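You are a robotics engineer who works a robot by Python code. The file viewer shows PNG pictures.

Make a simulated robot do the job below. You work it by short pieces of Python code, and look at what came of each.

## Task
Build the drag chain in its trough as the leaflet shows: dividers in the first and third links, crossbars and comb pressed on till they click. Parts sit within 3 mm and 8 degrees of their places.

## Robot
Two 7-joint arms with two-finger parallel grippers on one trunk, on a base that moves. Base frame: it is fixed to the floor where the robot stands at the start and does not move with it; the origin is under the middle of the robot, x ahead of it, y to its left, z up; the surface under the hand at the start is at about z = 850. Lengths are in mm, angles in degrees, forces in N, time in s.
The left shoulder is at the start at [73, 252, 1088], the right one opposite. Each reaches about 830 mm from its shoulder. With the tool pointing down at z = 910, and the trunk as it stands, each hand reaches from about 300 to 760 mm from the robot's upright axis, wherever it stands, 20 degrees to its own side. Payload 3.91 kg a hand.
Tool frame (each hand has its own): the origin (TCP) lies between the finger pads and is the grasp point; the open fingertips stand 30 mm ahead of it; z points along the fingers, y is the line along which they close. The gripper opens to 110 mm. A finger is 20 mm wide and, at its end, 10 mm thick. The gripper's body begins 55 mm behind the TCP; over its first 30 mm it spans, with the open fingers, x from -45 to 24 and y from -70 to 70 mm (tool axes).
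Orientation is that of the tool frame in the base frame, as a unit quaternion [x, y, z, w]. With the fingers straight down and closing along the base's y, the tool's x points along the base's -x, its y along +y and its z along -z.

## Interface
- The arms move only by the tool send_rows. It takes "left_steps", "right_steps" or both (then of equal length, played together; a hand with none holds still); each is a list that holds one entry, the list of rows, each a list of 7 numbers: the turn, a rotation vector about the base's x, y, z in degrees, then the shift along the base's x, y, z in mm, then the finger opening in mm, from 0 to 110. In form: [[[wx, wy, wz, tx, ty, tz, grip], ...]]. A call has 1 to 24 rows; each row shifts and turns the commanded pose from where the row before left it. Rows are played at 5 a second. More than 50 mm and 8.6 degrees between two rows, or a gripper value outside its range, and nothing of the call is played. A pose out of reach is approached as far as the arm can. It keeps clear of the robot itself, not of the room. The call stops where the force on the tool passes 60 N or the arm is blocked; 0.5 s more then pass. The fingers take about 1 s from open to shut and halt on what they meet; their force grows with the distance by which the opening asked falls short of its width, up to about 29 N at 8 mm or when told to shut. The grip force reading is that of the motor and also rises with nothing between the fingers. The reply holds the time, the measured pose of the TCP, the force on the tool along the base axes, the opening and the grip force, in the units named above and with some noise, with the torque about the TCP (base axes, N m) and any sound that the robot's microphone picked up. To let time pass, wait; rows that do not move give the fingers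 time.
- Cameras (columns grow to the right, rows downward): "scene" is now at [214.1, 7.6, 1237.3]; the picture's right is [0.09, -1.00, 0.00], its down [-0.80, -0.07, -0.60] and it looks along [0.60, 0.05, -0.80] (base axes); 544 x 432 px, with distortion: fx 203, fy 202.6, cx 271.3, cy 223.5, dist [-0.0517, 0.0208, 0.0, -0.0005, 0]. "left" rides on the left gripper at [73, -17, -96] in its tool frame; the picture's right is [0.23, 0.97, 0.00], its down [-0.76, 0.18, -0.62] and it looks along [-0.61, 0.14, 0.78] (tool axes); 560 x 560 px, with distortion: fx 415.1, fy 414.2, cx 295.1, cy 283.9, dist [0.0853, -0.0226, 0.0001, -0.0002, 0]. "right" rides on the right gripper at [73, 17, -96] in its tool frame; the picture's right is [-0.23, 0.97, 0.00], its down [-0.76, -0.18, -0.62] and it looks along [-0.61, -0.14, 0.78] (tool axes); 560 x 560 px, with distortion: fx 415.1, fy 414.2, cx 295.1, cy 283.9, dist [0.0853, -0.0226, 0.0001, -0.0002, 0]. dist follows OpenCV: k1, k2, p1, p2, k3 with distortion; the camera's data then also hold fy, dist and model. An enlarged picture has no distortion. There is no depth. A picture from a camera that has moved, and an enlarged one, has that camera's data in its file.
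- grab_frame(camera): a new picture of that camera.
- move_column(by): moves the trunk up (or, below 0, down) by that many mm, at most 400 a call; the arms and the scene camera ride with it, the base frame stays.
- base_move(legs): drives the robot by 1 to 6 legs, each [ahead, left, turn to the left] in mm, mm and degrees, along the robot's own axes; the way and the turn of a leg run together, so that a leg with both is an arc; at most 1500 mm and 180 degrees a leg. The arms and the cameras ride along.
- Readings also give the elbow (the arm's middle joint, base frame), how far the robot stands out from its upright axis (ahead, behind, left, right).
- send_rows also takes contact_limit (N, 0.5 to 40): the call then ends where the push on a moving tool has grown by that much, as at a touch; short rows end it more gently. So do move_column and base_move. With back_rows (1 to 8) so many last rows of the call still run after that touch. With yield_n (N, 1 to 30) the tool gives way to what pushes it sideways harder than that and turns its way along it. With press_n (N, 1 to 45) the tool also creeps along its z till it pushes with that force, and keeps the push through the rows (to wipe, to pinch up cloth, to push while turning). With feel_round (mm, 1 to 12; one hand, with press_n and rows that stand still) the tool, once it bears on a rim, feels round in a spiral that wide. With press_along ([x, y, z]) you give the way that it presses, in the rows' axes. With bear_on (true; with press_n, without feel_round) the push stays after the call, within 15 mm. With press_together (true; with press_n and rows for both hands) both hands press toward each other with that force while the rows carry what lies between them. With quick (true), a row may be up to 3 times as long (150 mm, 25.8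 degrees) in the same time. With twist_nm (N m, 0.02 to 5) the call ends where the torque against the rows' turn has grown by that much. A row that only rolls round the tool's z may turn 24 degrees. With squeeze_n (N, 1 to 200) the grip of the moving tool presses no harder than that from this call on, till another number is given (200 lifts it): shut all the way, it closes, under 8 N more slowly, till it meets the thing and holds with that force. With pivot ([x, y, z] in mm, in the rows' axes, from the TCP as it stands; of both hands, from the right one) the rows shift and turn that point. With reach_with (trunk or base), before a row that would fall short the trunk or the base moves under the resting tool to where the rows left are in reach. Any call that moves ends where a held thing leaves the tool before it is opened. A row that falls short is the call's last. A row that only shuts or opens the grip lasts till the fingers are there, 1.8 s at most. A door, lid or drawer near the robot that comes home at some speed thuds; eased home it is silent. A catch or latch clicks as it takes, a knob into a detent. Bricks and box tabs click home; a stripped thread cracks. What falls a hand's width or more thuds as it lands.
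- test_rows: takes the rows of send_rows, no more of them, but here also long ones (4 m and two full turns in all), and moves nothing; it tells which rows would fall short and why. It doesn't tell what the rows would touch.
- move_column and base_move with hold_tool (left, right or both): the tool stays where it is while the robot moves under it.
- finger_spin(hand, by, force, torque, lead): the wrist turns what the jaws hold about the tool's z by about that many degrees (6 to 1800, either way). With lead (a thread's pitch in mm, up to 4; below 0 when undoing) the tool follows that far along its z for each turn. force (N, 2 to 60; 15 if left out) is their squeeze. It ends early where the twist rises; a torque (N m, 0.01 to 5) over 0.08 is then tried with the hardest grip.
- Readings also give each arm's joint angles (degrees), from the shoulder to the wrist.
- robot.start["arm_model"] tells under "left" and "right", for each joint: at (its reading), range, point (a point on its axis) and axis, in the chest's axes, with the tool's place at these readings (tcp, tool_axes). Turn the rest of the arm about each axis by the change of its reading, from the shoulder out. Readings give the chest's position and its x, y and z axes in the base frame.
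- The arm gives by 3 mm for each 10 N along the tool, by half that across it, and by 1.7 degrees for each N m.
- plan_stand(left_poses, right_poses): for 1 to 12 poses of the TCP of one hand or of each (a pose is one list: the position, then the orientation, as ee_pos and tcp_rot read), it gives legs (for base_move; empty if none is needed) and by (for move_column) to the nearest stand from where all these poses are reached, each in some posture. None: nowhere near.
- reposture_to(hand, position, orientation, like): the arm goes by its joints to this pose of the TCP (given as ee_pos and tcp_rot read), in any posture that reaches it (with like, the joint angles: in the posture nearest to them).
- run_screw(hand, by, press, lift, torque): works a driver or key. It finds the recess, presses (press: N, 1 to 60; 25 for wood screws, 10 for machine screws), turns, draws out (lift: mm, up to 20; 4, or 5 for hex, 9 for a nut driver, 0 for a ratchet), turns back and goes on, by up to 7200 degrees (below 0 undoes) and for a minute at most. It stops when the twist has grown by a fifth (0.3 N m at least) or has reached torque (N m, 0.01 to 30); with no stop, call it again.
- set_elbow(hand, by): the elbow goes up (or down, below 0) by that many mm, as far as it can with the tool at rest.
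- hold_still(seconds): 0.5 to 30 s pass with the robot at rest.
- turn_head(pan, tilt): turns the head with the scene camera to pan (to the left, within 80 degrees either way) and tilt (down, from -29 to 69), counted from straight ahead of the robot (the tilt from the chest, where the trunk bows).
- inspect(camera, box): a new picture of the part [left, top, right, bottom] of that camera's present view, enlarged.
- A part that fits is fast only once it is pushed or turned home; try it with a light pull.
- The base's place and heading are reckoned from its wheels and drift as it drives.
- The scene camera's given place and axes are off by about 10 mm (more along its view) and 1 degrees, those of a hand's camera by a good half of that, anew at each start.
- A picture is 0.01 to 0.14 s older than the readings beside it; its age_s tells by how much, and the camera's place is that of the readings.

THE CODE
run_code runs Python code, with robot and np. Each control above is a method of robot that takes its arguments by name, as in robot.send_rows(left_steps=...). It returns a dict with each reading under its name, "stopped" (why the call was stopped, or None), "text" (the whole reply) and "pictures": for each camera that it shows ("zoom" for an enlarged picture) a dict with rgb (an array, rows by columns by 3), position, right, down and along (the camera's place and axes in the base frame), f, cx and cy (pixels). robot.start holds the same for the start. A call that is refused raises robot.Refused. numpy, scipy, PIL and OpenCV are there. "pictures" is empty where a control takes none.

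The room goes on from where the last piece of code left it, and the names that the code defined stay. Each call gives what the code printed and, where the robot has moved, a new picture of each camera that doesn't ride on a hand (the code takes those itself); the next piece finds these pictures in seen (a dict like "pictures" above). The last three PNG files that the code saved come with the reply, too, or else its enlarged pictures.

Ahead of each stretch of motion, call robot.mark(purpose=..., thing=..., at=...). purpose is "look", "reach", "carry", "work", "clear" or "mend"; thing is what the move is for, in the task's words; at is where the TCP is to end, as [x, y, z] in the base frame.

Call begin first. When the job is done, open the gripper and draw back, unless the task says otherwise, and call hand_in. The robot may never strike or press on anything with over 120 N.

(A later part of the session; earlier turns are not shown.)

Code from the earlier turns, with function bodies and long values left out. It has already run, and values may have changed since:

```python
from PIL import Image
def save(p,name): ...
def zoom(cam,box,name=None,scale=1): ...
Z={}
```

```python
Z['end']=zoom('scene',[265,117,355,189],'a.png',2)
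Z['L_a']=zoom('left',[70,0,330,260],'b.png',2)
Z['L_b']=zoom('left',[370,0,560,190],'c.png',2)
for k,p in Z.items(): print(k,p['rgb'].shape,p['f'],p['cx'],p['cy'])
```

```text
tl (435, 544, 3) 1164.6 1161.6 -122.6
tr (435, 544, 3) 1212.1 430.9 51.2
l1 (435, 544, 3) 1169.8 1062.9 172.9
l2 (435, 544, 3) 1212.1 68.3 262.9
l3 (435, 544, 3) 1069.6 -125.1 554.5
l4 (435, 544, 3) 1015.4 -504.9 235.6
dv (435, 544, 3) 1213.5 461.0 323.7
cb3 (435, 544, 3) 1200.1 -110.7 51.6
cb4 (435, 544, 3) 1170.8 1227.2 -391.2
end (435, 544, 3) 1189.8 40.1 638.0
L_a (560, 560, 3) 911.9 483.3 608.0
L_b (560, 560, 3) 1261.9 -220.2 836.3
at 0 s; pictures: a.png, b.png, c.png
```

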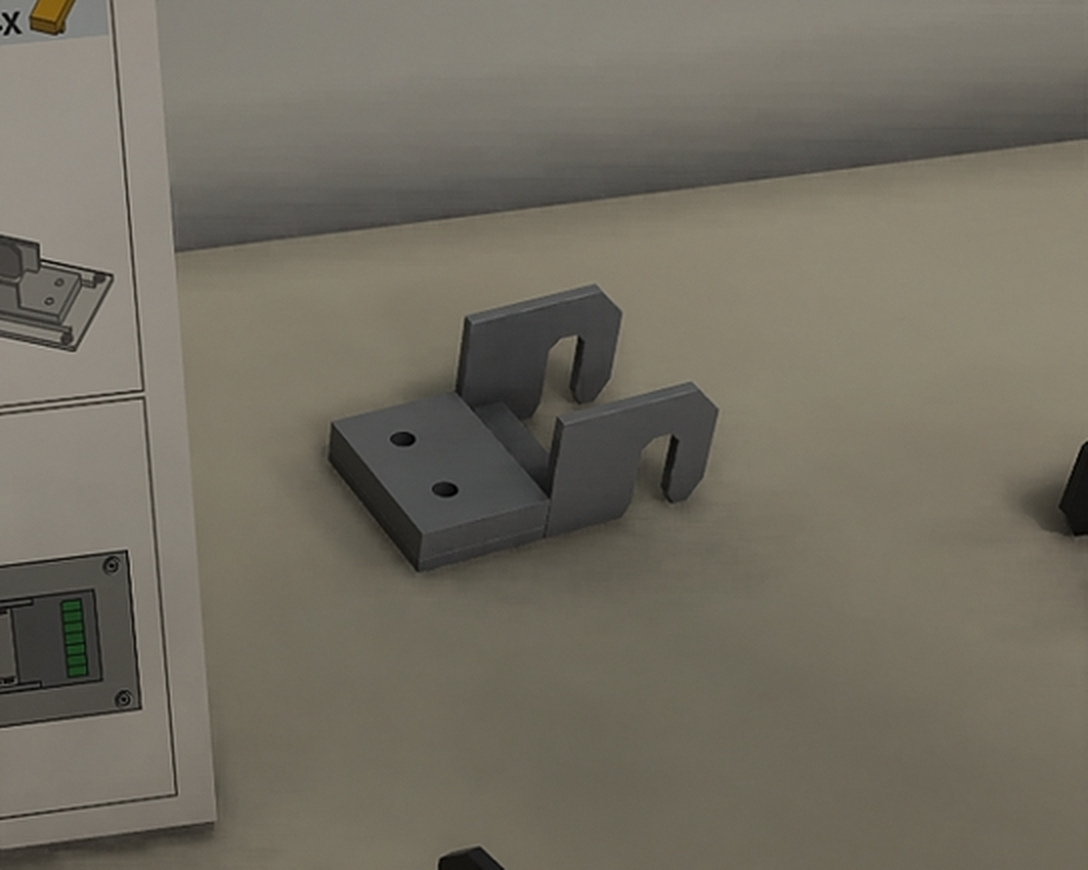

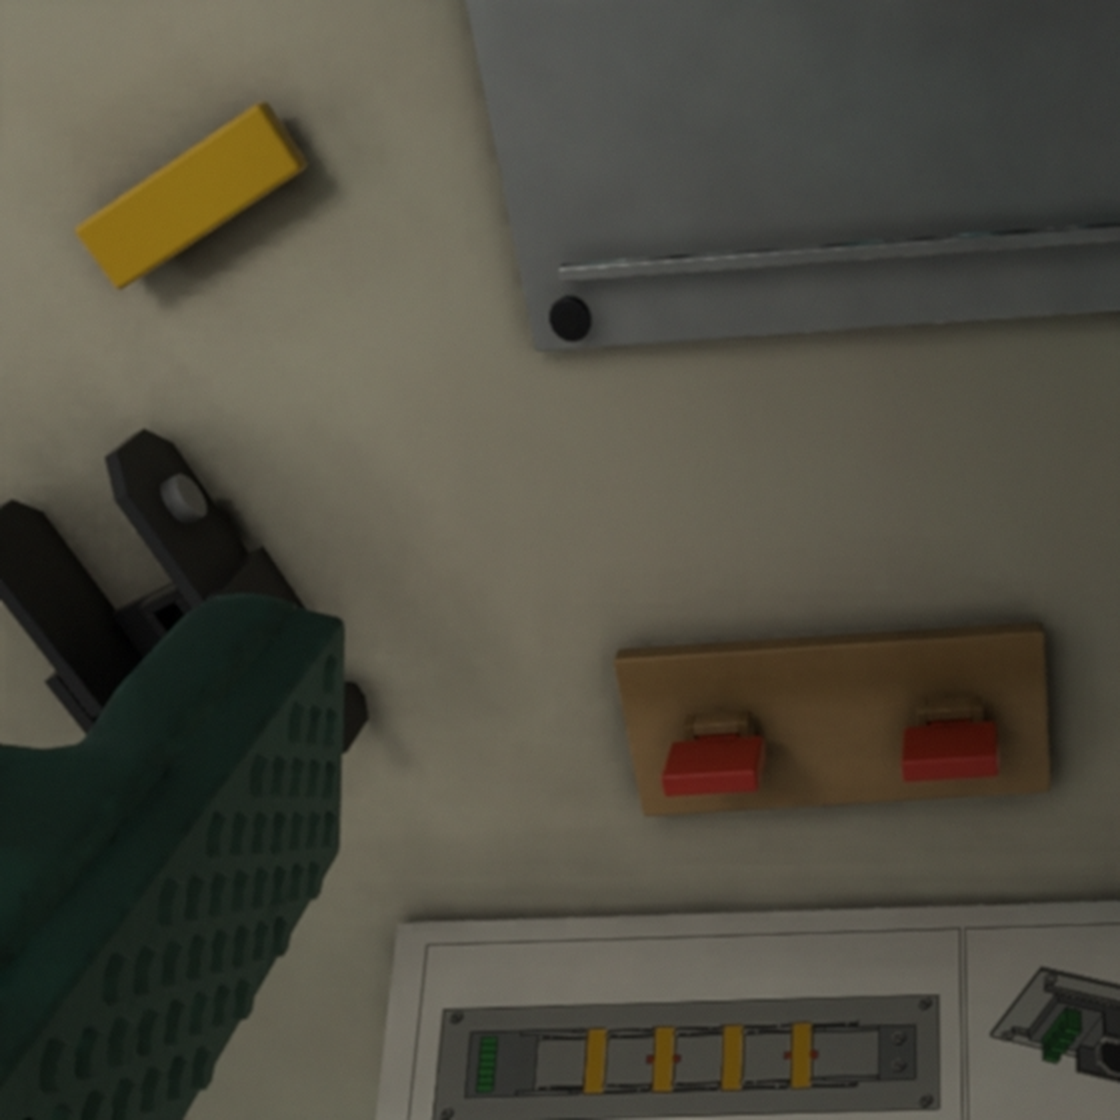

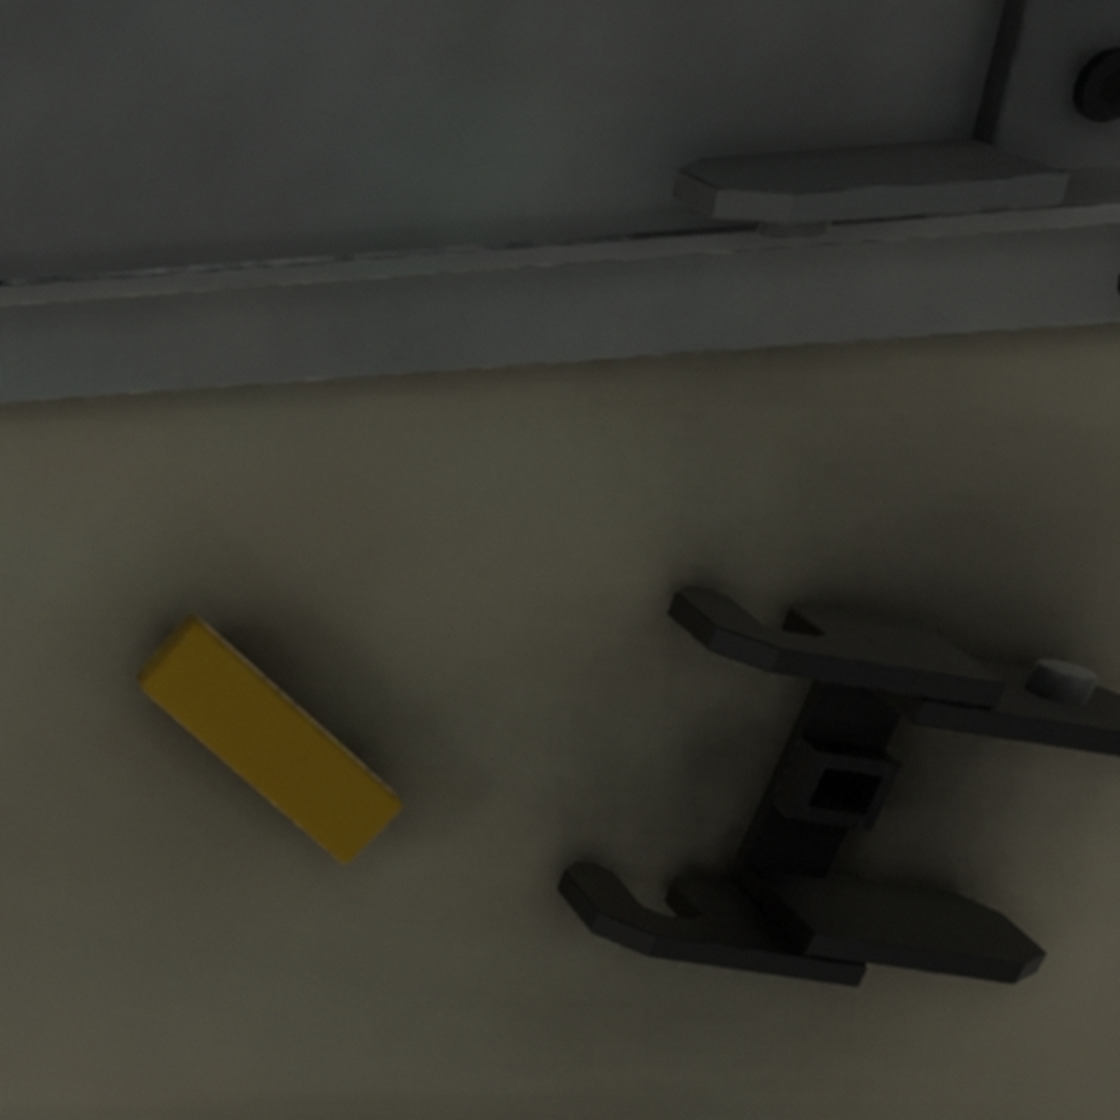

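```python
Z['R_a']=zoom('right',[130,65,340,275],'a.png',2)
Z['R_b']=zoom('right',[290,200,540,450],'b.png',2)
Z['R_c']=zoom('right',[340,0,560,220],'c.png',2)
```

```text
at 0 s; pictures: a.png, b.png, c.png
```

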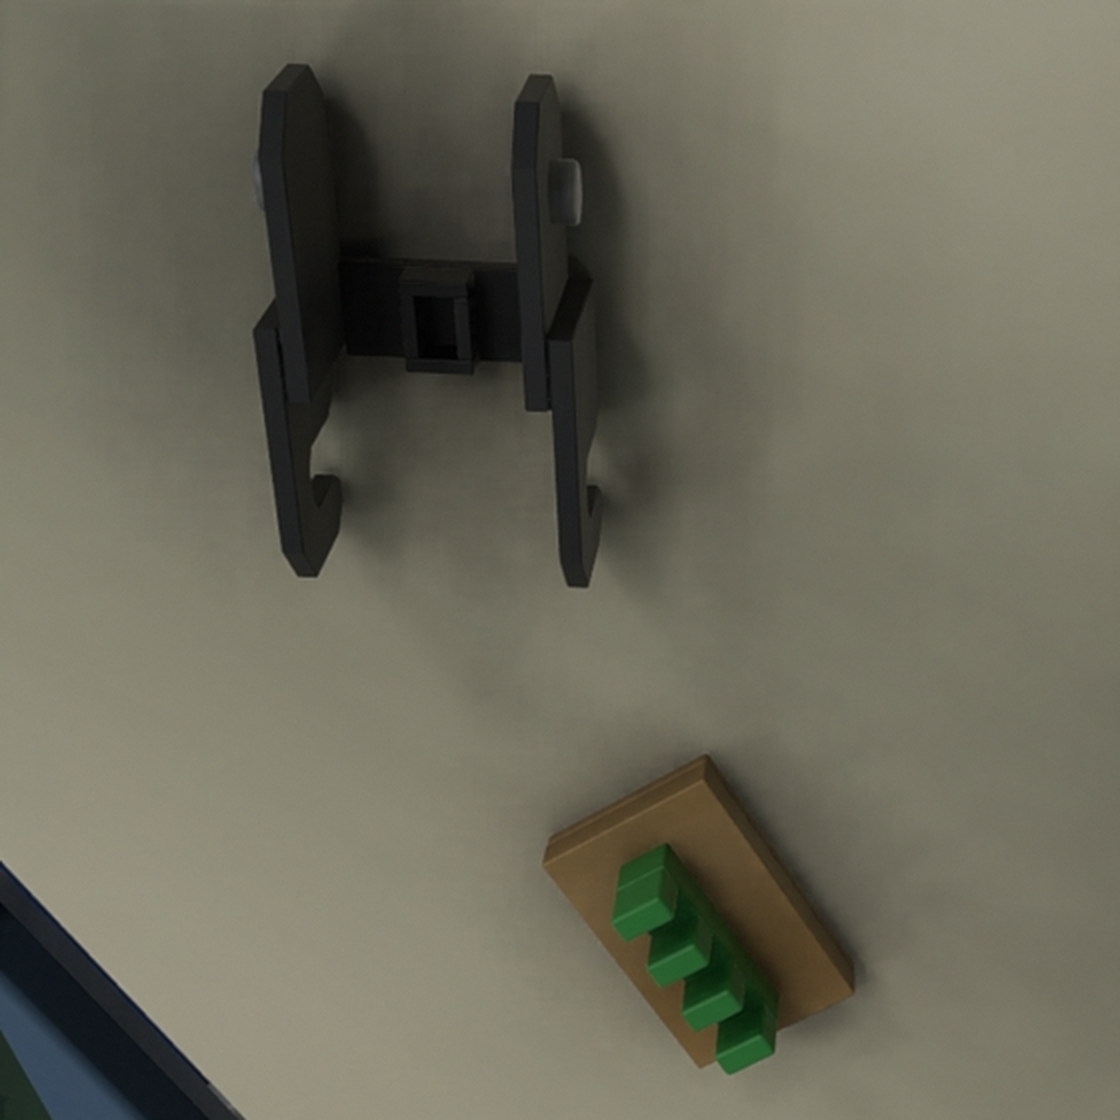

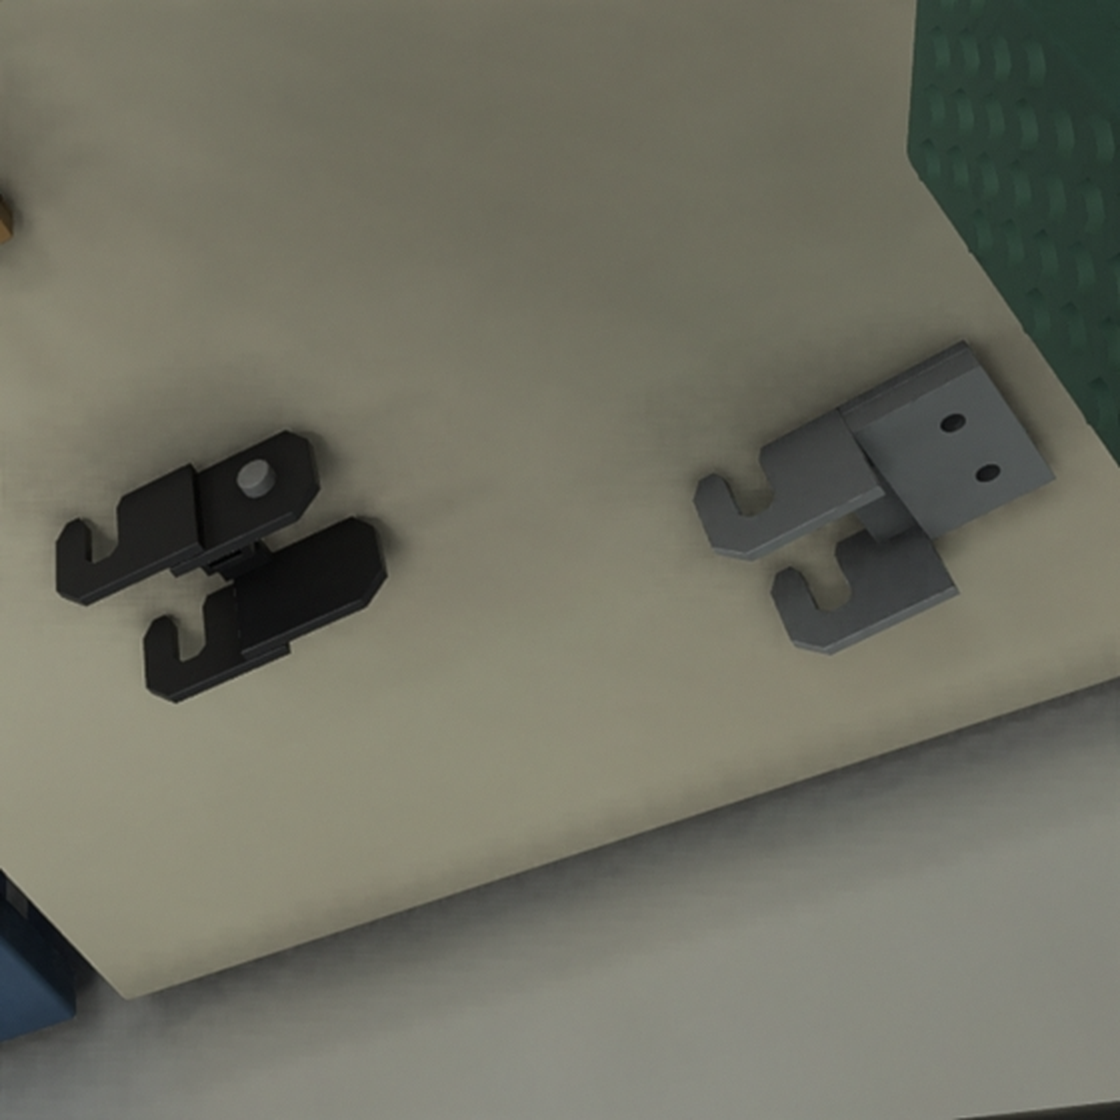

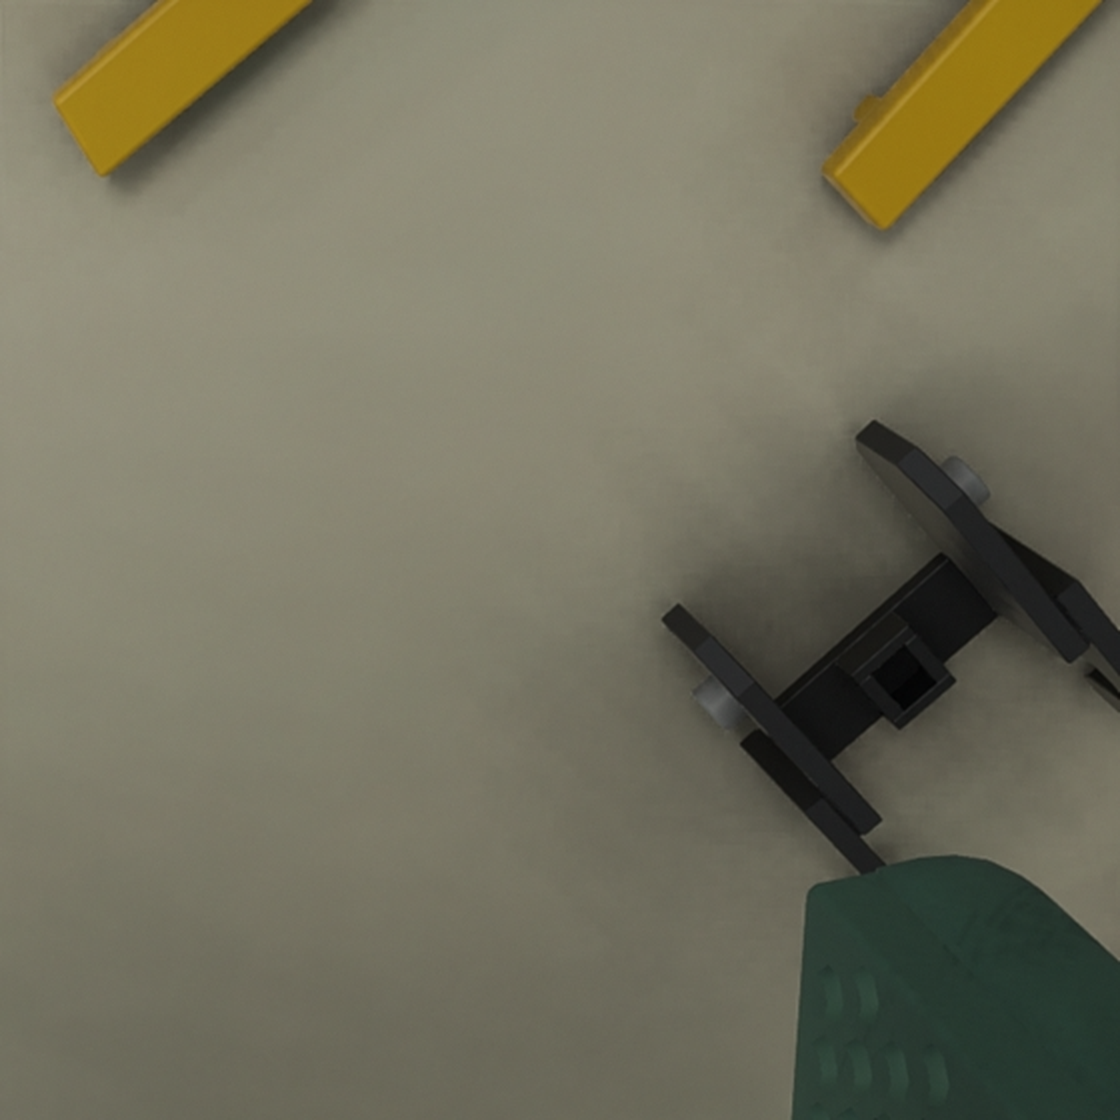

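```python
from scipy.optimize import least_squares
from scipy.spatial.transform import Rotation as Rot
for k in ['L_a','L_b','R_a','R_b','R_c','tl','tr']: print(k,Z[k]['position'],Z[k]['along'],Z[k]['right'])
r=robot.grab_frame(camera='left'); print(r.keys()); print(r['text'])
for k in Z: Z[k]['cam']='left' if k.startswith('L_') else 'right' if k.startswith('R_') else 'scene'
OBS=[]
def add(img,obj,s):
    for it in s.split(';'):
        it=it.strip()
        if not it: continue
        e,px=it.split(':'); U,V=map(float,px.split(','))
        OBS.append((img,obj,compile('('+e+')','e','eval'),np.array([(U+.5)/2-.5,(V+.5)/2-.5]),e))
add('l2','B','xo,-yo2,H:455,308; xo,-yo2,0:440,418; xo,-yo1,H:468,302; -xi,-yi1,H:450,255; -xi,-yi2,H:437,261; -xi,yi1,H:597,181; -xi,yi2,H:611,175; xo,yo2,H:663,203; -xt,yo2,H:543,89; -xt,yo1,H:529,95; -xt,-yo1,H:351,181; -xt,-yo2,H:337,188; xq,-yi1,H:576,383; xq,yi2,H:737,296; xp,yi2,H-c:755,347; xp,-yi1,H-c:595,432; xq,-yi2,0:544,504; xq,yi1,0:699,420; xpin,-ypin,zp:508,428')
add('R_a','D','xo,yo2,H:255,330; xo,yo1,H:275,331; -xt,yo2,H:283,548; -xh,yo2,H-c:298,575; -xh,yo1,H-c:317,576; -xi,yi2,H:288,401; -xi,yi1,H:309,402; xq,yi2,H:261,148; xp,yi2,H-c:265,91; xp,yi1,H-c:289,92; xp,yi2,c:288,65; xp,yi1,c:308,66; -xi,-yi1,H:526,409; -xi,-yi2,H:547,410; xp,-yi1,H-c:516,101; xp,-yi2,H-c:540,102; xp,-yi1,c:530,74; xp,-yi2,c:552,75; xo,-yo1,H:549,340; xo,-yo2,H:571,341; xo,-yo2,0:593,280; -xt,-yo1,H:561,558; -xh,-yo1,H-c:568,586; -xh,-yo2,H-c:588,587')
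add('l4','D','xo,-yo2,H:531,542; xo,-yo1,H:549,544; xo,-yo2,0:439,626; -xt,-yo1,H:533,407; -xh,-yo2,H-c:493,400; -xi,-yi2,H:549,504; -xi,-yi1,H:567,507; xq,-yi1,H:586,654; xq,-yi2,H:566,651; xp,-yi2,H-c:547,704; xp,-yi1,H-c:566,708; xp,-yi1,c:513,750; xq,-yi2,0:470,741; -xi,yi1,H:762,556; -xi,yi2,H:780,560; xq,yi2,H:811,715; xq,yi1,H:791,711; xp,yi2,H-c:789,768; xp,yi2,c:727,810; xq,yi1,0:679,798; xo,yo2,H:815,612; -xt,yo2,H:786,467; -xh,yo1,H-c:738,459')
add('l3','C','xo,yo2,H:869,416; xo,yo2,0:820,518; -xt,yo2,H:994,391; -xt,yo1,H:989,384; -xh,yo2,H-c:1007,412; -xi,yi1,H:892,392; xq,yi1,H:763,416; xq,yi2,0:719,528; xpin,ypin,zp:782,479; xq,-yi2,H:688,332; xq,-yi1,0:643,443; -xi,-yi2,H:811,309; xo,-yo2,H:762,309; -xt,-yo2,H:884,286; -xh,-yo1,H-c:902,313')
add('R_b','C','xo,yo2,0:191,465; xo,yo2,H:198,545; -xt,yo1,H:86,605; xq,yi2,0:286,431; xpin,ypin,zp:254,476; xo,-yo2,H:290,652; -xt,-yo2,H:176,703; xq,-yi1,0:354,517; xq,-yi2,H:367,605')
add('l1','A','xo,yo2,H:219,487; xo,yo1,H:226,470; xo,yo2,0:332,582; -xt,yo1,H:443,468; xq,yi1,H:91,450; -xi,yi1,H:305,449; xp,yi2,H-c:69,490; xq,yi2,0:190,563; xpin,ypin,zp:176,531; xq,-yi2,H:198,279; xp,-yi1,H-c:177,318; xq,-yi1,0:290,395; -xi,-yi2,H:400,277; xo,-yo2,H:348,259; -xt,-yo2,H:554,258; -xh,-yo2,H-c:612,281')
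add('L_b','A','xo,yo2,H:1005,686; xo,yo1,H:999,707; -xt,yo1,H:775,672; -xh,yo1,H-c:708,649; -xi,yi1,H:916,724; xq,-yi2,H:1016,982; xp,-yi1,H-c:1045,954; xo,-yo2,H:859,985; -xt,-yo2,H:648,955; -xh,-yo2,H-c:590,930')
add('R_c','B','xp,yi2,c:662,620; xp,yi1,c:679,604; -xi,yi1,H:882,820; -xi,yi2,H:864,835; xo,yo2,0:740,743; xp,-yi1,c:856,435; xp,-yi2,c:874,420; -xi,-yi1,H:1070,663; -xi,-yi2,H:1089,647; sx,sy,sh:857,683; sx,-sy,sh:912,636; -sx,-sy,sh:956,680; -sx,sy,sh:900,728')
add('l1','A','sx,-sy,sh:361,411; sx,sy,sh:336,459; -sx,-sy,sh:437,410; -sx,sy,sh:416,458')
add('l2','B','-sx,sy,sh:528,277; sx,sy,sh:570,316')
add('L_a','B','xpin,-ypin,zp:187,496; xo,-yo2,0:262,548; xo,yo2,H:46,682')
add('tl','T','-t0,-tw,0:110,767; -t0,tw,0:284,236; -t0+ts,tw-ts,tsh:322,252; -t0+ts,-tw+ts,tsh:178,706; -fb,-yi2,H:305,477; -fb,-yi1,H:311,457; xq-xpin,-yi1,H:582,405; xq-xpin,-yi2,H:577,426; xp-xpin,-yi1,H-c:671,416; xp-xpin,-yi2,H-c:666,437; -fb,yi1,H:379,240; xq-xpin,yi2,H:638,175; xp-xpin,yi2,H-c:719,186; xp-xpin,yi1,H-c:715,204; xp-xpin,yi1,c:771,251; xq-xpin,yi1,0:761,277; -fb,yi1,0:508,325; 0,-ypin,zp:583,503; -t0,-tw,-tt:124,772')
add('tr','T','t1,tw,0:829,217; t1,-tw,0:938,658; t1-ts,tw-ts,tsh:783,246; t1-ts,-tw+ts,tsh:874,628')
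add('L_a','T','t1,tw,0:536,350; t1-ts,tw-ts,tsh:569,319')
add('L_b','T','-fb,yi1,H:1068,174; -fb,yi2,H:1061,203; xq-xpin,yi1,H:793,194; xq-xpin,yi2,H:790,222; xp-xpin,yi1,H-c:718,190; xp-xpin,yi2,H-c:713,217; xp-xpin,yi1,c:679,172')
add('end','E','xe,yo2,H:560,424; xe,yo2,0:546,537; -xt,yo2,H:697,389; -xt,yo1,H:691,382; -xh,yo2,H-c:718,410; xe,-yo2,H:465,317; -xt,-yo2,H:595,284; -xh,-yo1,H-c:622,312; xb,yo2,hb:421,535; xb,yo2,0:418,571; xb,-yo2,hb:331,423; xb,-yo2,0:329,458; xhole,yh,hb:445,489; xhole,-yh,hb:403,439')
add('R_b','E','xb,yo2,0:965,341; xb,yo2,hb:981,366; xb,-yo2,hb:1055,478; xhole,yh,hb:953,423; xhole,-yh,hb:988,472; xe,-yo2,H:959,593; -xt,-yo2,H:832,654; xe,yo1,H:885,494; -xt,yo1,H:753,560; xe,yo2,0:838,409')
# crossbars: local y along the length
add('l1','X1','bw,bl,bh:858,325; -bw,bl,bh:805,373; -bw,-bl,bh:1003,477; bw,-bl,bh:1047,427')
add('L_b','X1','-bw,-bl,bh:200,620; bw,-bl,bh:141,683; bw,bl,bh:345,864; -bw,bl,bh:403,806')
add('l2','X2','bw,-bl,bh:590,617; -bw,-bl,bh:637,663; -bw,bl,bh:418,808; bw,bl,bh:372,760')
add('L_a','X2','-bw,bl,bh:260,103; bw,bl,bh:301,167; bw,-bl,bh:120,289; -bw,-bl,bh:77,231')
add('R_c','X2','-bw,-bl,bh:829,177; bw,-bl,bh:884,230')
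add('cb3','X3','bw,-bl,bh:932,405; -bw,-bl,bh:979,464; -bw,bl,bh:727,568; bw,bl,bh:682,502')
add('R_c','X3','-bw,-bl,bh:55,103; bw,-bl,bh:103,176')
add('cb4','X4','bw,bl,bh:333,423; bw,-bl,bh:688,436; -bw,-bl,bh:645,545; -bw,bl,bh:278,531')
add('dv','S','-sl,sw,sz:241,403; sl,sw,sz:755,321; sl,-sw,sz:792,470; -sl,-sw,sz:253,558; -sl,-sw,0:260,581; sl,-sw,0:792,490')
add('L_a','S','sl,-sw,sz:617,658; -sl,-sw,sz:1045,630; -sl,sw,sz:1050,790; sl,sw,sz:645,815')
add('dv','V1','-dl,dw,dh:279,359; dl,dw,dh:399,342; dl,-dw,dh:403,360; -dl,-dw,dh:281,378; -dl,-dw,db:301,447; dl,-dw,db:417,429')
add('dv','V2','-dl,dw,dh:583,311; dl,dw,dh:699,294; dl,-dw,dh:703,311; -dl,-dw,dh:586,329; -dl,-dw,db:597,399; dl,-dw,db:709,381')
add('L_a','V2','dl,-dw,dh:664,775; -dl,-dw,dh:757,771; -dl,dw,dh:757,791; dl,dw,dh:665,795')
add('L_a','V1','dl,-dw,dh:904,761; -dl,-dw,dh:997,757; -dl,dw,dh:997,776; dl,dw,dh:904,780')
# comb: local y along the length (far = +y), x to the right
add('l4','KS','-kw,kl,kz:221,111; -kw,-kl,kz:357,277; kw,-kl,kz:499,251; -kw,-kl,0:335,305; -kw,kl,0:200,142')
add('R_a','KS','-kw,-kl,kz:705,778; kw,-kl,kz:544,863; kw,kl,kz:701,1067; -kw,kl,kz:854,991; -kw,-kl,0:707,755')
add('l4','K','-cw,cl,ch:328,61; cw,cl,ch:371,53; -cw,-cl,ch:436,181; cw,-cl,ch:478,172; -cw,-cl,kz:390,241; cw,-cl,kz:430,235; -cw,cl,kz:287,123')
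add('R_a','K','cw,-cl,ch:612,921; -cw,-cl,ch:661,897; cw,cl,ch:729,1075; -cw,cl,ch:775,1051; -cw,-cl,kz:667,843')
P=dict(xo=5,xi=5,yo1=21,yo2=25,yi1=17,yi2=20,H=35,c=8,xt=35,xh=42,xq=35,xp=42,xpin=25,ypin=25,zp=17,sx=8,sy=6,sh=12,t0=60,t1=290,tw=48,ts=8,tsh=3,fb=30,tt=3,xe=5,xb=40,hb=12,xhole=28,yh=10,bw=7,bl=25,bh=12,sl=50,sw=20,sz=6,dl=11,dw=3,dh=35,db=15,kw=17,kl=30,kz=10,cw=5,cl=22,ch=30,zt=850)
def camof(p,P):
    Rc=np.stack([p['right'],p['down'],p['along']],1); u,s,vt=np.linalg.svd(Rc); Rc=u@vt
    n=p['cam']; d=np.array([P[n+'_t%d'%i] for i in range(3)]); w=np.array([P[n+'_r%d'%i] for i in range(3)])
    return np.array(p['position'])+Rc@d, Rc@Rot.from_rotvec(np.radians(w)).as_matrix()
for n in ['scene','left','right']:
    for i in range(3): P[n+'_t%d'%i]=0.; P[n+'_r%d'%i]=0.
def backp(p,uv,z,P):
    C,Rc=camof(p,P); d=Rc@np.array([(uv[0]-p['cx'])/p['f'],(uv[1]-p['cy'])/p['f'],1]); return C+d*(z-C[2])/d[2]
yaw0=dict(A=95,B=-150,C=110,D=165,E=115,T=-75,X1=-30,X2=40,X3=25,X4=5,S=-75,V1=-75,V2=-75,KS=-75,K=-75)
for o,y in yaw0.items():
    pts=[backp(Z[i],uv,870,P) for i,oo,e,uv,_ in OBS if oo==o]; m=np.mean(pts,0)
    P[o+'_x'],P[o+'_y'],P[o+'_a']=m[0],m[1],y
def Rz(a): a=np.radians(a); return np.array([[np.cos(a),-np.sin(a),0],[np.sin(a),np.cos(a),0],[0,0,1]])
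keys=list(P)
def res(v):
    Q=dict(zip(keys,v)); cams={k:camof(Z[k],Q) for k in Z}; out=[]
    for i,o,e,uv,_ in OBS:
        X=Rz(Q[o+'_a'])@np.array(eval(e,{},Q),float)+[Q[o+'_x'],Q[o+'_y'],Q['zt']+(Q['tt'] if o=='T' else 0)]
        C,Rc=cams[i]; x=Rc.T@(X-C); p=Z[i]
        out+=list((np.array([x[0]/x[2]*p['f']+p['cx'],x[1]/x[2]*p['f']+p['cy']])-uv)/0.7)
    for n,s,a in [('scene',8,.7),('left',3.5,.4),('right',3.5,.4)]:
        for i in range(3): out+=[Q[n+'_t%d'%i]/s,Q[n+'_r%d'%i]/a]
    out.append((Q['zt']-850)/5)
    return np.array(out)
sol=least_squares(res,[P[k] for k in keys],loss='soft_l1',x_scale='jac',max_nfev=60)
P=dict(zip(keys,sol.x)); print({k:round(float(v),2) for k,v in P.items()})
rr=res(sol.x)[:2*len(OBS)].reshape(-1,2)*.7; print(np.sqrt((rr**2).mean()))
for o,q in zip(OBS,rr):
    if np.hypot(*q)>2: print(o[0],o[1],o[4],q.round(1))
```

```text
L_a [ 337.8  114.7 1304. ] [ 0.6065  0.1417 -0.7823] [-0.2263  0.974   0.001 ]
L_b [ 337.8  114.7 1304. ] [ 0.6065  0.1417 -0.7823] [-0.2263  0.974   0.001 ]
R_a [ 371.1 -209.4 1275.5] [ 0.6077 -0.1414 -0.7815] [0.2277 0.9738 0.001 ]
R_b [ 371.1 -209.4 1275.5] [ 0.6077 -0.1414 -0.7815] [0.2277 0.9738 0.001 ]
R_c [ 371.1 -209.4 1275.5] [ 0.6077 -0.1414 -0.7815] [0.2277 0.9738 0.001 ]
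tl [ 214.1    7.6 1237.3] [ 0.5989  0.0543 -0.799 ] [ 0.0903 -0.9959  0.    ]
tr [ 214.1    7.6 1237.3] [ 0.5989  0.0543 -0.799 ] [ 0.0903 -0.9959  0.    ]
dict_keys(['stopped', 'text', 'taken', 'pictures'])
taken
{'xo': 6.41, 'xi': 5.55, 'yo1': 23.0, 'yo2': 26.41, 'yi1': 18.45, 'yi2': 21.91, 'H': 33.66, 'c': 8.07, 'xt': 32.85, 'xh': 40.88, 'xq': 34.06, 'xp': 41.7, 'xpin': 25.59, 'ypin': 25.86, 'zp': 16.97, 'sx': 7.04, 'sy': 5.69, 'sh': 11.97, 't0': 74.61, 't1': 291.41, 'tw': 46.4, 'ts': 7.67, 'tsh': 0.03, 'fb': 31.14, 'tt': 3.74, 'xe': 6.11, 'xb': 43.44, 'hb': 11.31, 'xhole': 29.37, 'yh': 11.98, 'bw': 6.64, 'bl': 26.15, 'bh': 12.9, 'sl': 55.13, 'sw': 21.85, 'sz': 6.87, 'dl': 11.75, 'dw': 2.58, 'dh': 37.14, 'db': 16.86, 'kw': 19.67, 'kl': 30.0, 'kz': 11.48, 'cw': 5.75, 'cl': 21.82, 'ch': 32.89, 'zt': 850.75, 'scene_t0': -3.22, 'scene_r0': -0.11, 'scene_t1': 1.9, 'scene_r1': -0.03, 'scene_t2': -1.08, 'scene_r2': 0.6, 'left_t0': -0.71, 'left_r0': -0.15, 'left_t1': 8.42, 'left_r1': -0.02, 'left_t2': -4.97, 'left_r2': -0.22, 'right_t0': 0.07, 'right_r0': 0.13, 'right_t1': -6.84, 'right_r1': -0.2, 'right_t2': 9.26, 'right_r2': -0.21, 'A_x': 443.52, 'A_y': 373.47, 'A_a': 94.94, 'B_x': 553.64, 'B_y': -39.65, 'B_a': -142.66, 'C_x': 758.87, 'C_y': -244.48, 'C_a': 110.66, 'D_x': 481.07, 'D_y': -316.95, 'D_a': 164.55, 'E_x': 778.94, 'E_y': -58.18, 'E_a': 116.96, 'T_x': 340.52, 'T_y': 307.04, 'T_a': -72.97, 'X1_x': 459.07, 'X1_y': 270.87, 'X1_a': -24.29, 'X2_x': 453.98, 'X2_y': -34.37, 'X2_a': 40.7, 'X3_x': 422.27, 'X3_y': -152.19, 'X3_a': 26.34, 'X4_x': 244.07, 'X4_y': 297.52, 'X4_a': 3.04, 'S_x': 543.47, 'S_y': 126.6, 'S_a': -73.02, 'V1_x': 534.4, 'V1_y': 155.24, 'V1_a': -74.02, 'V2_x': 552.11, 'V2_y': 97.51, 'V2_a': -73.9, 'KS_x': 612.26, 'KS_y': -305.65, 'KS_a': -73.16, 'K_x': 612.8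, 'K_y': -305.92, 'K_a': -73.11}
0.94961947536964
l2 B xq,-yi2,0 [-2.2 -3. ]
l2 B xq,yi1,0 [-2.3 -3.2]
R_a D xq,yi2,H [-0.5  3. ]
R_a D -xt,-yo1,H [0.3 2.3]
l4 D xq,-yi2,0 [ 0.4 -3.3]
l4 D xq,yi1,0 [ 0.3 -3.2]
l3 C xq,yi2,0 [ 3. -1.]
l3 C xq,-yi2,H [-2.   0.6]
l3 C xq,-yi1,0 [ 3.9 -0.5]
R_b C xq,yi2,0 [-2.2  0.8]
R_b C xq,-yi1,0 [-3.3  0.8]
l1 A xq,yi2,0 [ 5.6 -0.1]
l1 A xq,-yi1,0 [ 3.9 -0.5]
l1 A -xt,-yo2,H [-2.  -0.1]
R_c B sx,-sy,sh [ 0.1 -2.4]
l1 A sx,-sy,sh [ 2.5 -0.4]
tl T -t0,tw,0 [ 1.4 -2.9]
tl T -t0+ts,tw-ts,tsh [-0.7  4.2]
tl T xq-xpin,-yi1,H [ 2.8 -0.3]
tl T xq-xpin,-yi2,H [ 2.8 -0.2]
tl T xq-xpin,yi2,H [ 2.1 -0.2]
tl T xq-xpin,yi1,0 [-5.8  0.9]
tr T t1,tw,0 [-2.8 -1.5]
tr T t1-ts,tw-ts,tsh [4.4 4.1]
tr T t1-ts,-tw+ts,tsh [ 3.7 -0.3]
L_a T t1,tw,0 [2.5 1.4]
L_a T t1-ts,tw-ts,tsh [-1.2 -2.2]
l1 X1 -bw,-bl,bh [-2.5  0.2]
R_c X2 -bw,-bl,bh [ 2.1 -0.9]
at 0 s; pictures: none, as the robot has not moved
```

```python
def zc(cam,u,v,key,name=None,w=None,gain=1.0,scale=2):
    if cam=='scene':
        w=w or 90; h=w*432/544; W,Hh=544,432
    else:
        w=w or 94; h=w; W,Hh=560,560
    l=min(max(u-w/2,0),W-w); t=min(max(v-h/2,0),Hh-h)
    p=zoom(cam,[int(round(l)),int(round(t)),int(round(l+w)),int(round(t+h))]); p['cam']=cam; Z[key]=p
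    if name: show(p,name,scale,gain)
    return p
def bright(rgb,g):
    return (255*(np.asarray(rgb)/255.)**g).astype(np.uint8)
def show(p,name,scale=2,g=1.0):
    im=Image.fromarray(bright(p['rgb'],g)); im.resize((im.width*scale,im.height*scale),Image.LANCZOS).save(name)
zc('right',337,326,'R_C','a.png',gain=.6)
zc('right',484,310,'R_E','b.png',gain=.7)
zc('right',211,126,'R_D','c.png',w=110,gain=.5)
```

```text
at 0 s; pictures: a.png, b.png, c.png
```

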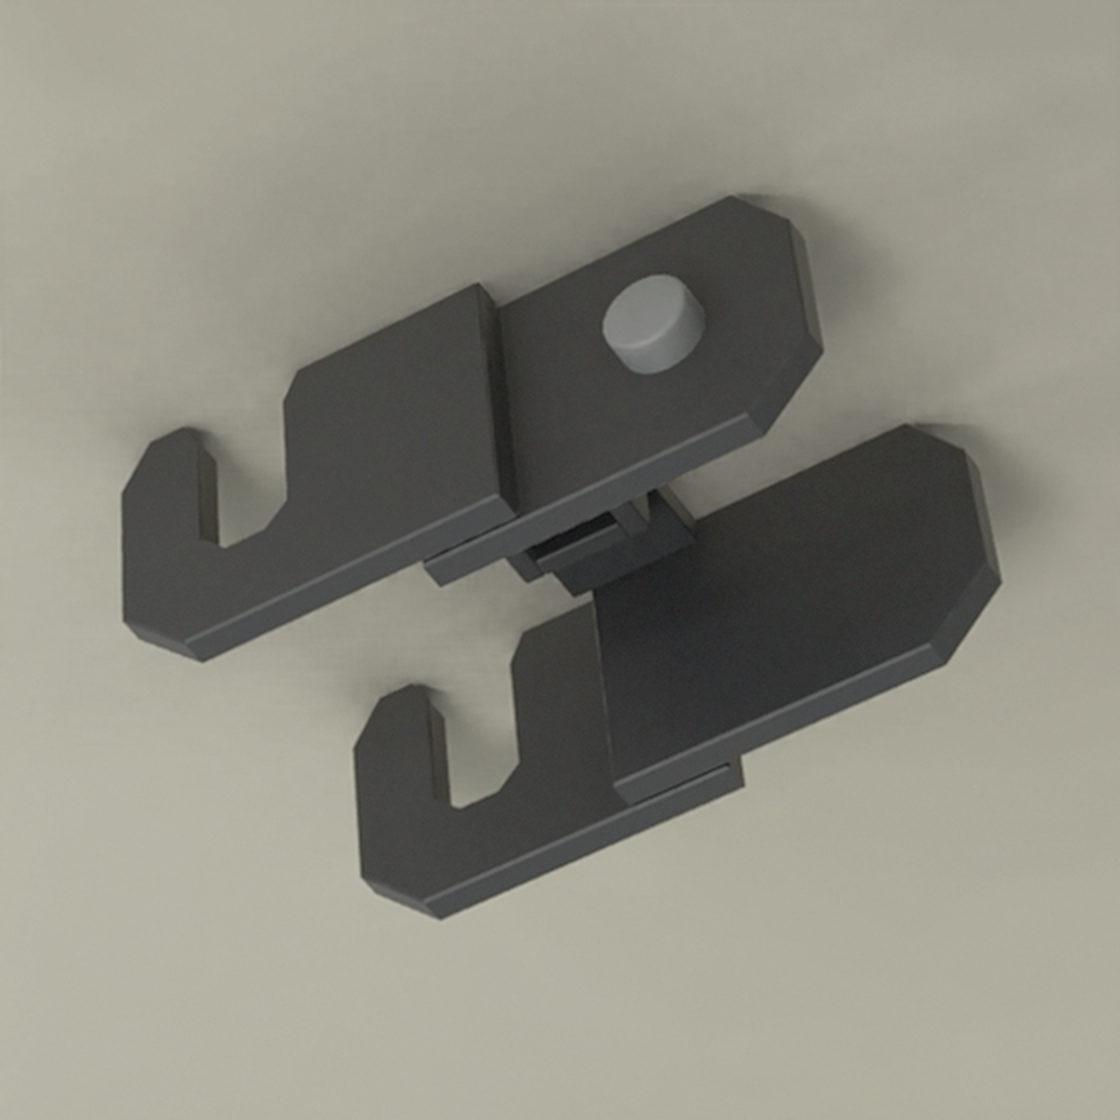

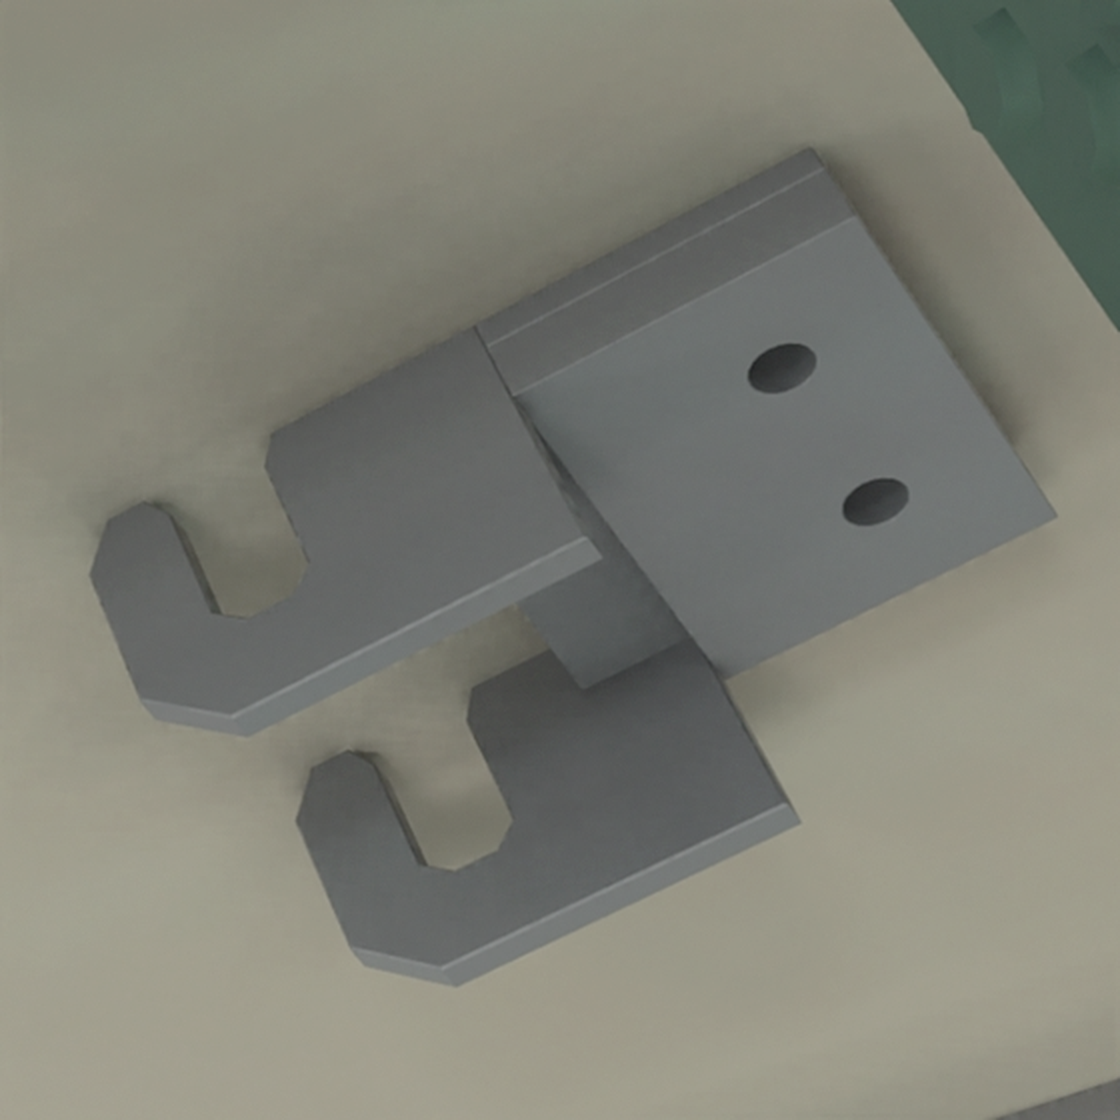

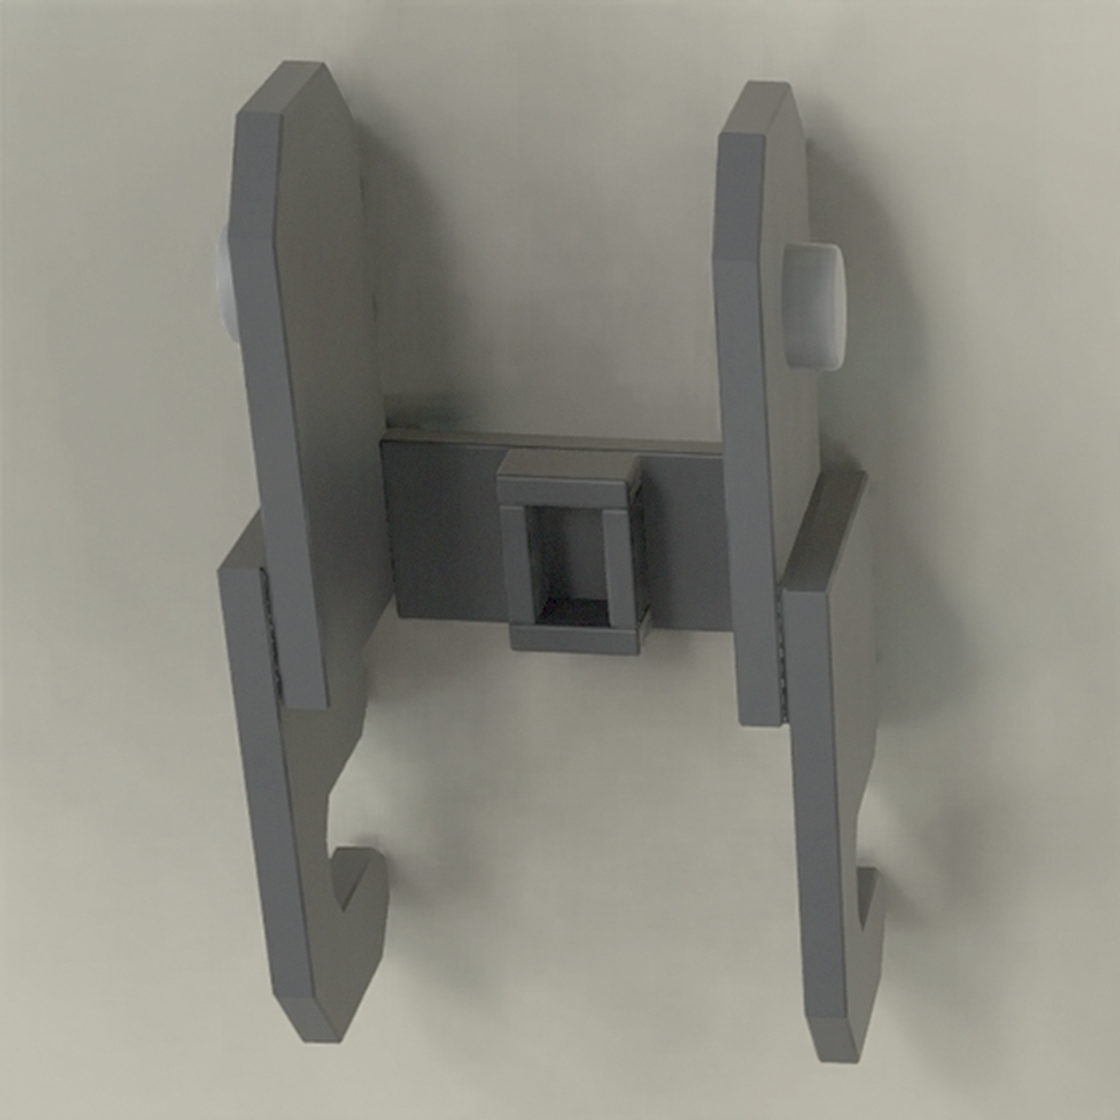

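```python
def objT(o,P):
    return Rz(P[o+'_a']), np.array([P[o+'_x'],P[o+'_y'],P['zt']+(P['tt'] if o=='T' else 0)])
def onplane(key,o,UV,axis,val):
    p=Z[key]; C,Rc=camof(p,P); R,t=objT(o,P)
    out=[]
    for U,V in UV:
        u,v=(U+.5)/2-.5,(V+.5)/2-.5
        d=R.T@Rc@np.array([(u-p['cx'])/p['f'],(v-p['cy'])/p['f'],1]); c=R.T@(C-t)
        out.append(c+d*(val-c[axis])/d[axis])
    return np.array(out).round(2)
print(onplane('R_C','C',[(477,283),(497,494),(187,642),(123,620),(122,496),(152,443),(185,427),(197,445),(199,541),(226,548),(266,531),(287,500),(283,402),(300,369)],1,P['yo2'])[:,[0,2]])
print(onplane('R_C','C',[(730,195),(789,222),(806,333),(746,413),(603,326),(684,293),(645,310)],1,P['yi2'])[:,[0,2]])
print(onplane('R_C','C',[(905,423),(964,450),(984,566),(929,644),(615,785),(593,603)],1,-P['yi1'])[:,[0,2]])
print(onplane('R_E','E',[(476,327),(583,537),(232,716),(142,700),(90,574),(108,520),(143,502),(163,512),(210,612),(243,618),(297,594),(309,562),(265,466),(272,435),(810,147),(857,217)],1,P['yo2'])[:,[0,2]])
zc('right',261,241,'R_K','a.png',gain=.7)
zc('right',513,125,'R_B',None,gain=.7)
zc('left',513,132,'L_A',None,gain=.5)
zc('left',414,128,'L_X1',None,gain=.5)
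zc('left',112,47,'L_X2',None,gain=.5)
zc('left',513,47,'L_T',"b.png",gain=.5)
zc('left',265,170,'L_V','c.png',w=108,gain=.7)
zc('left',225,47,'L_T2',None,gain=.7)
zc('right',380,20,'R_X3'); zc('right',530,20,'R_X2');
zc('scene',370,158,'S_C'); zc('scene',404,195,'S_K'); zc('scene',429,236,'S_D');zc('scene',180,270,'S_Tm');
```

```text
[[ 6.080e+00  0.000e+00]
 [ 6.110e+00  3.373e+01]
 [-3.267e+01  3.420e+01]
 [-4.087e+01  2.632e+01]
 [-4.087e+01  6.670e+00]
 [-3.676e+01  3.800e-01]
 [-3.231e+01  3.800e-01]
 [-3.078e+01  4.270e+00]
 [-3.083e+01  1.968e+01]
 [-2.739e+01  2.274e+01]
 [-2.224e+01  2.303e+01]
 [-1.942e+01  1.980e+01]
 [-1.936e+01  4.030e+00]
 [-1.697e+01  2.000e-02]]
[[35.42 -0.23]
 [41.62  8.34]
 [41.4  26.06]
 [33.4  33.54]
 [18.5  10.67]
 [28.43 11.53]
 [23.65 11.29]]
[[35.55 -0.12]
 [41.75  8.02]
 [41.36 26.18]
 [33.55 33.73]
 [-5.39 34.15]
 [-5.57  5.66]]
[[  6.1   -0.12]
 [  5.85  33.32]
 [-33.04  33.5 ]
 [-40.99  25.73]
 [-41.1    5.7 ]
 [-37.11  -0.33]
 [-32.89  -0.26]
 [-31.34   2.52]
 [-30.93  18.93]
 [-28.05  21.87]
 [-22.    22.35]
 [-19.54  19.06]
 [-19.56   3.55]
 [-17.55  -0.1 ]
 [ 43.25  -0.57]
 [ 43.45  11.39]]
at 0 s; pictures: a.png, b.png, c.png
```

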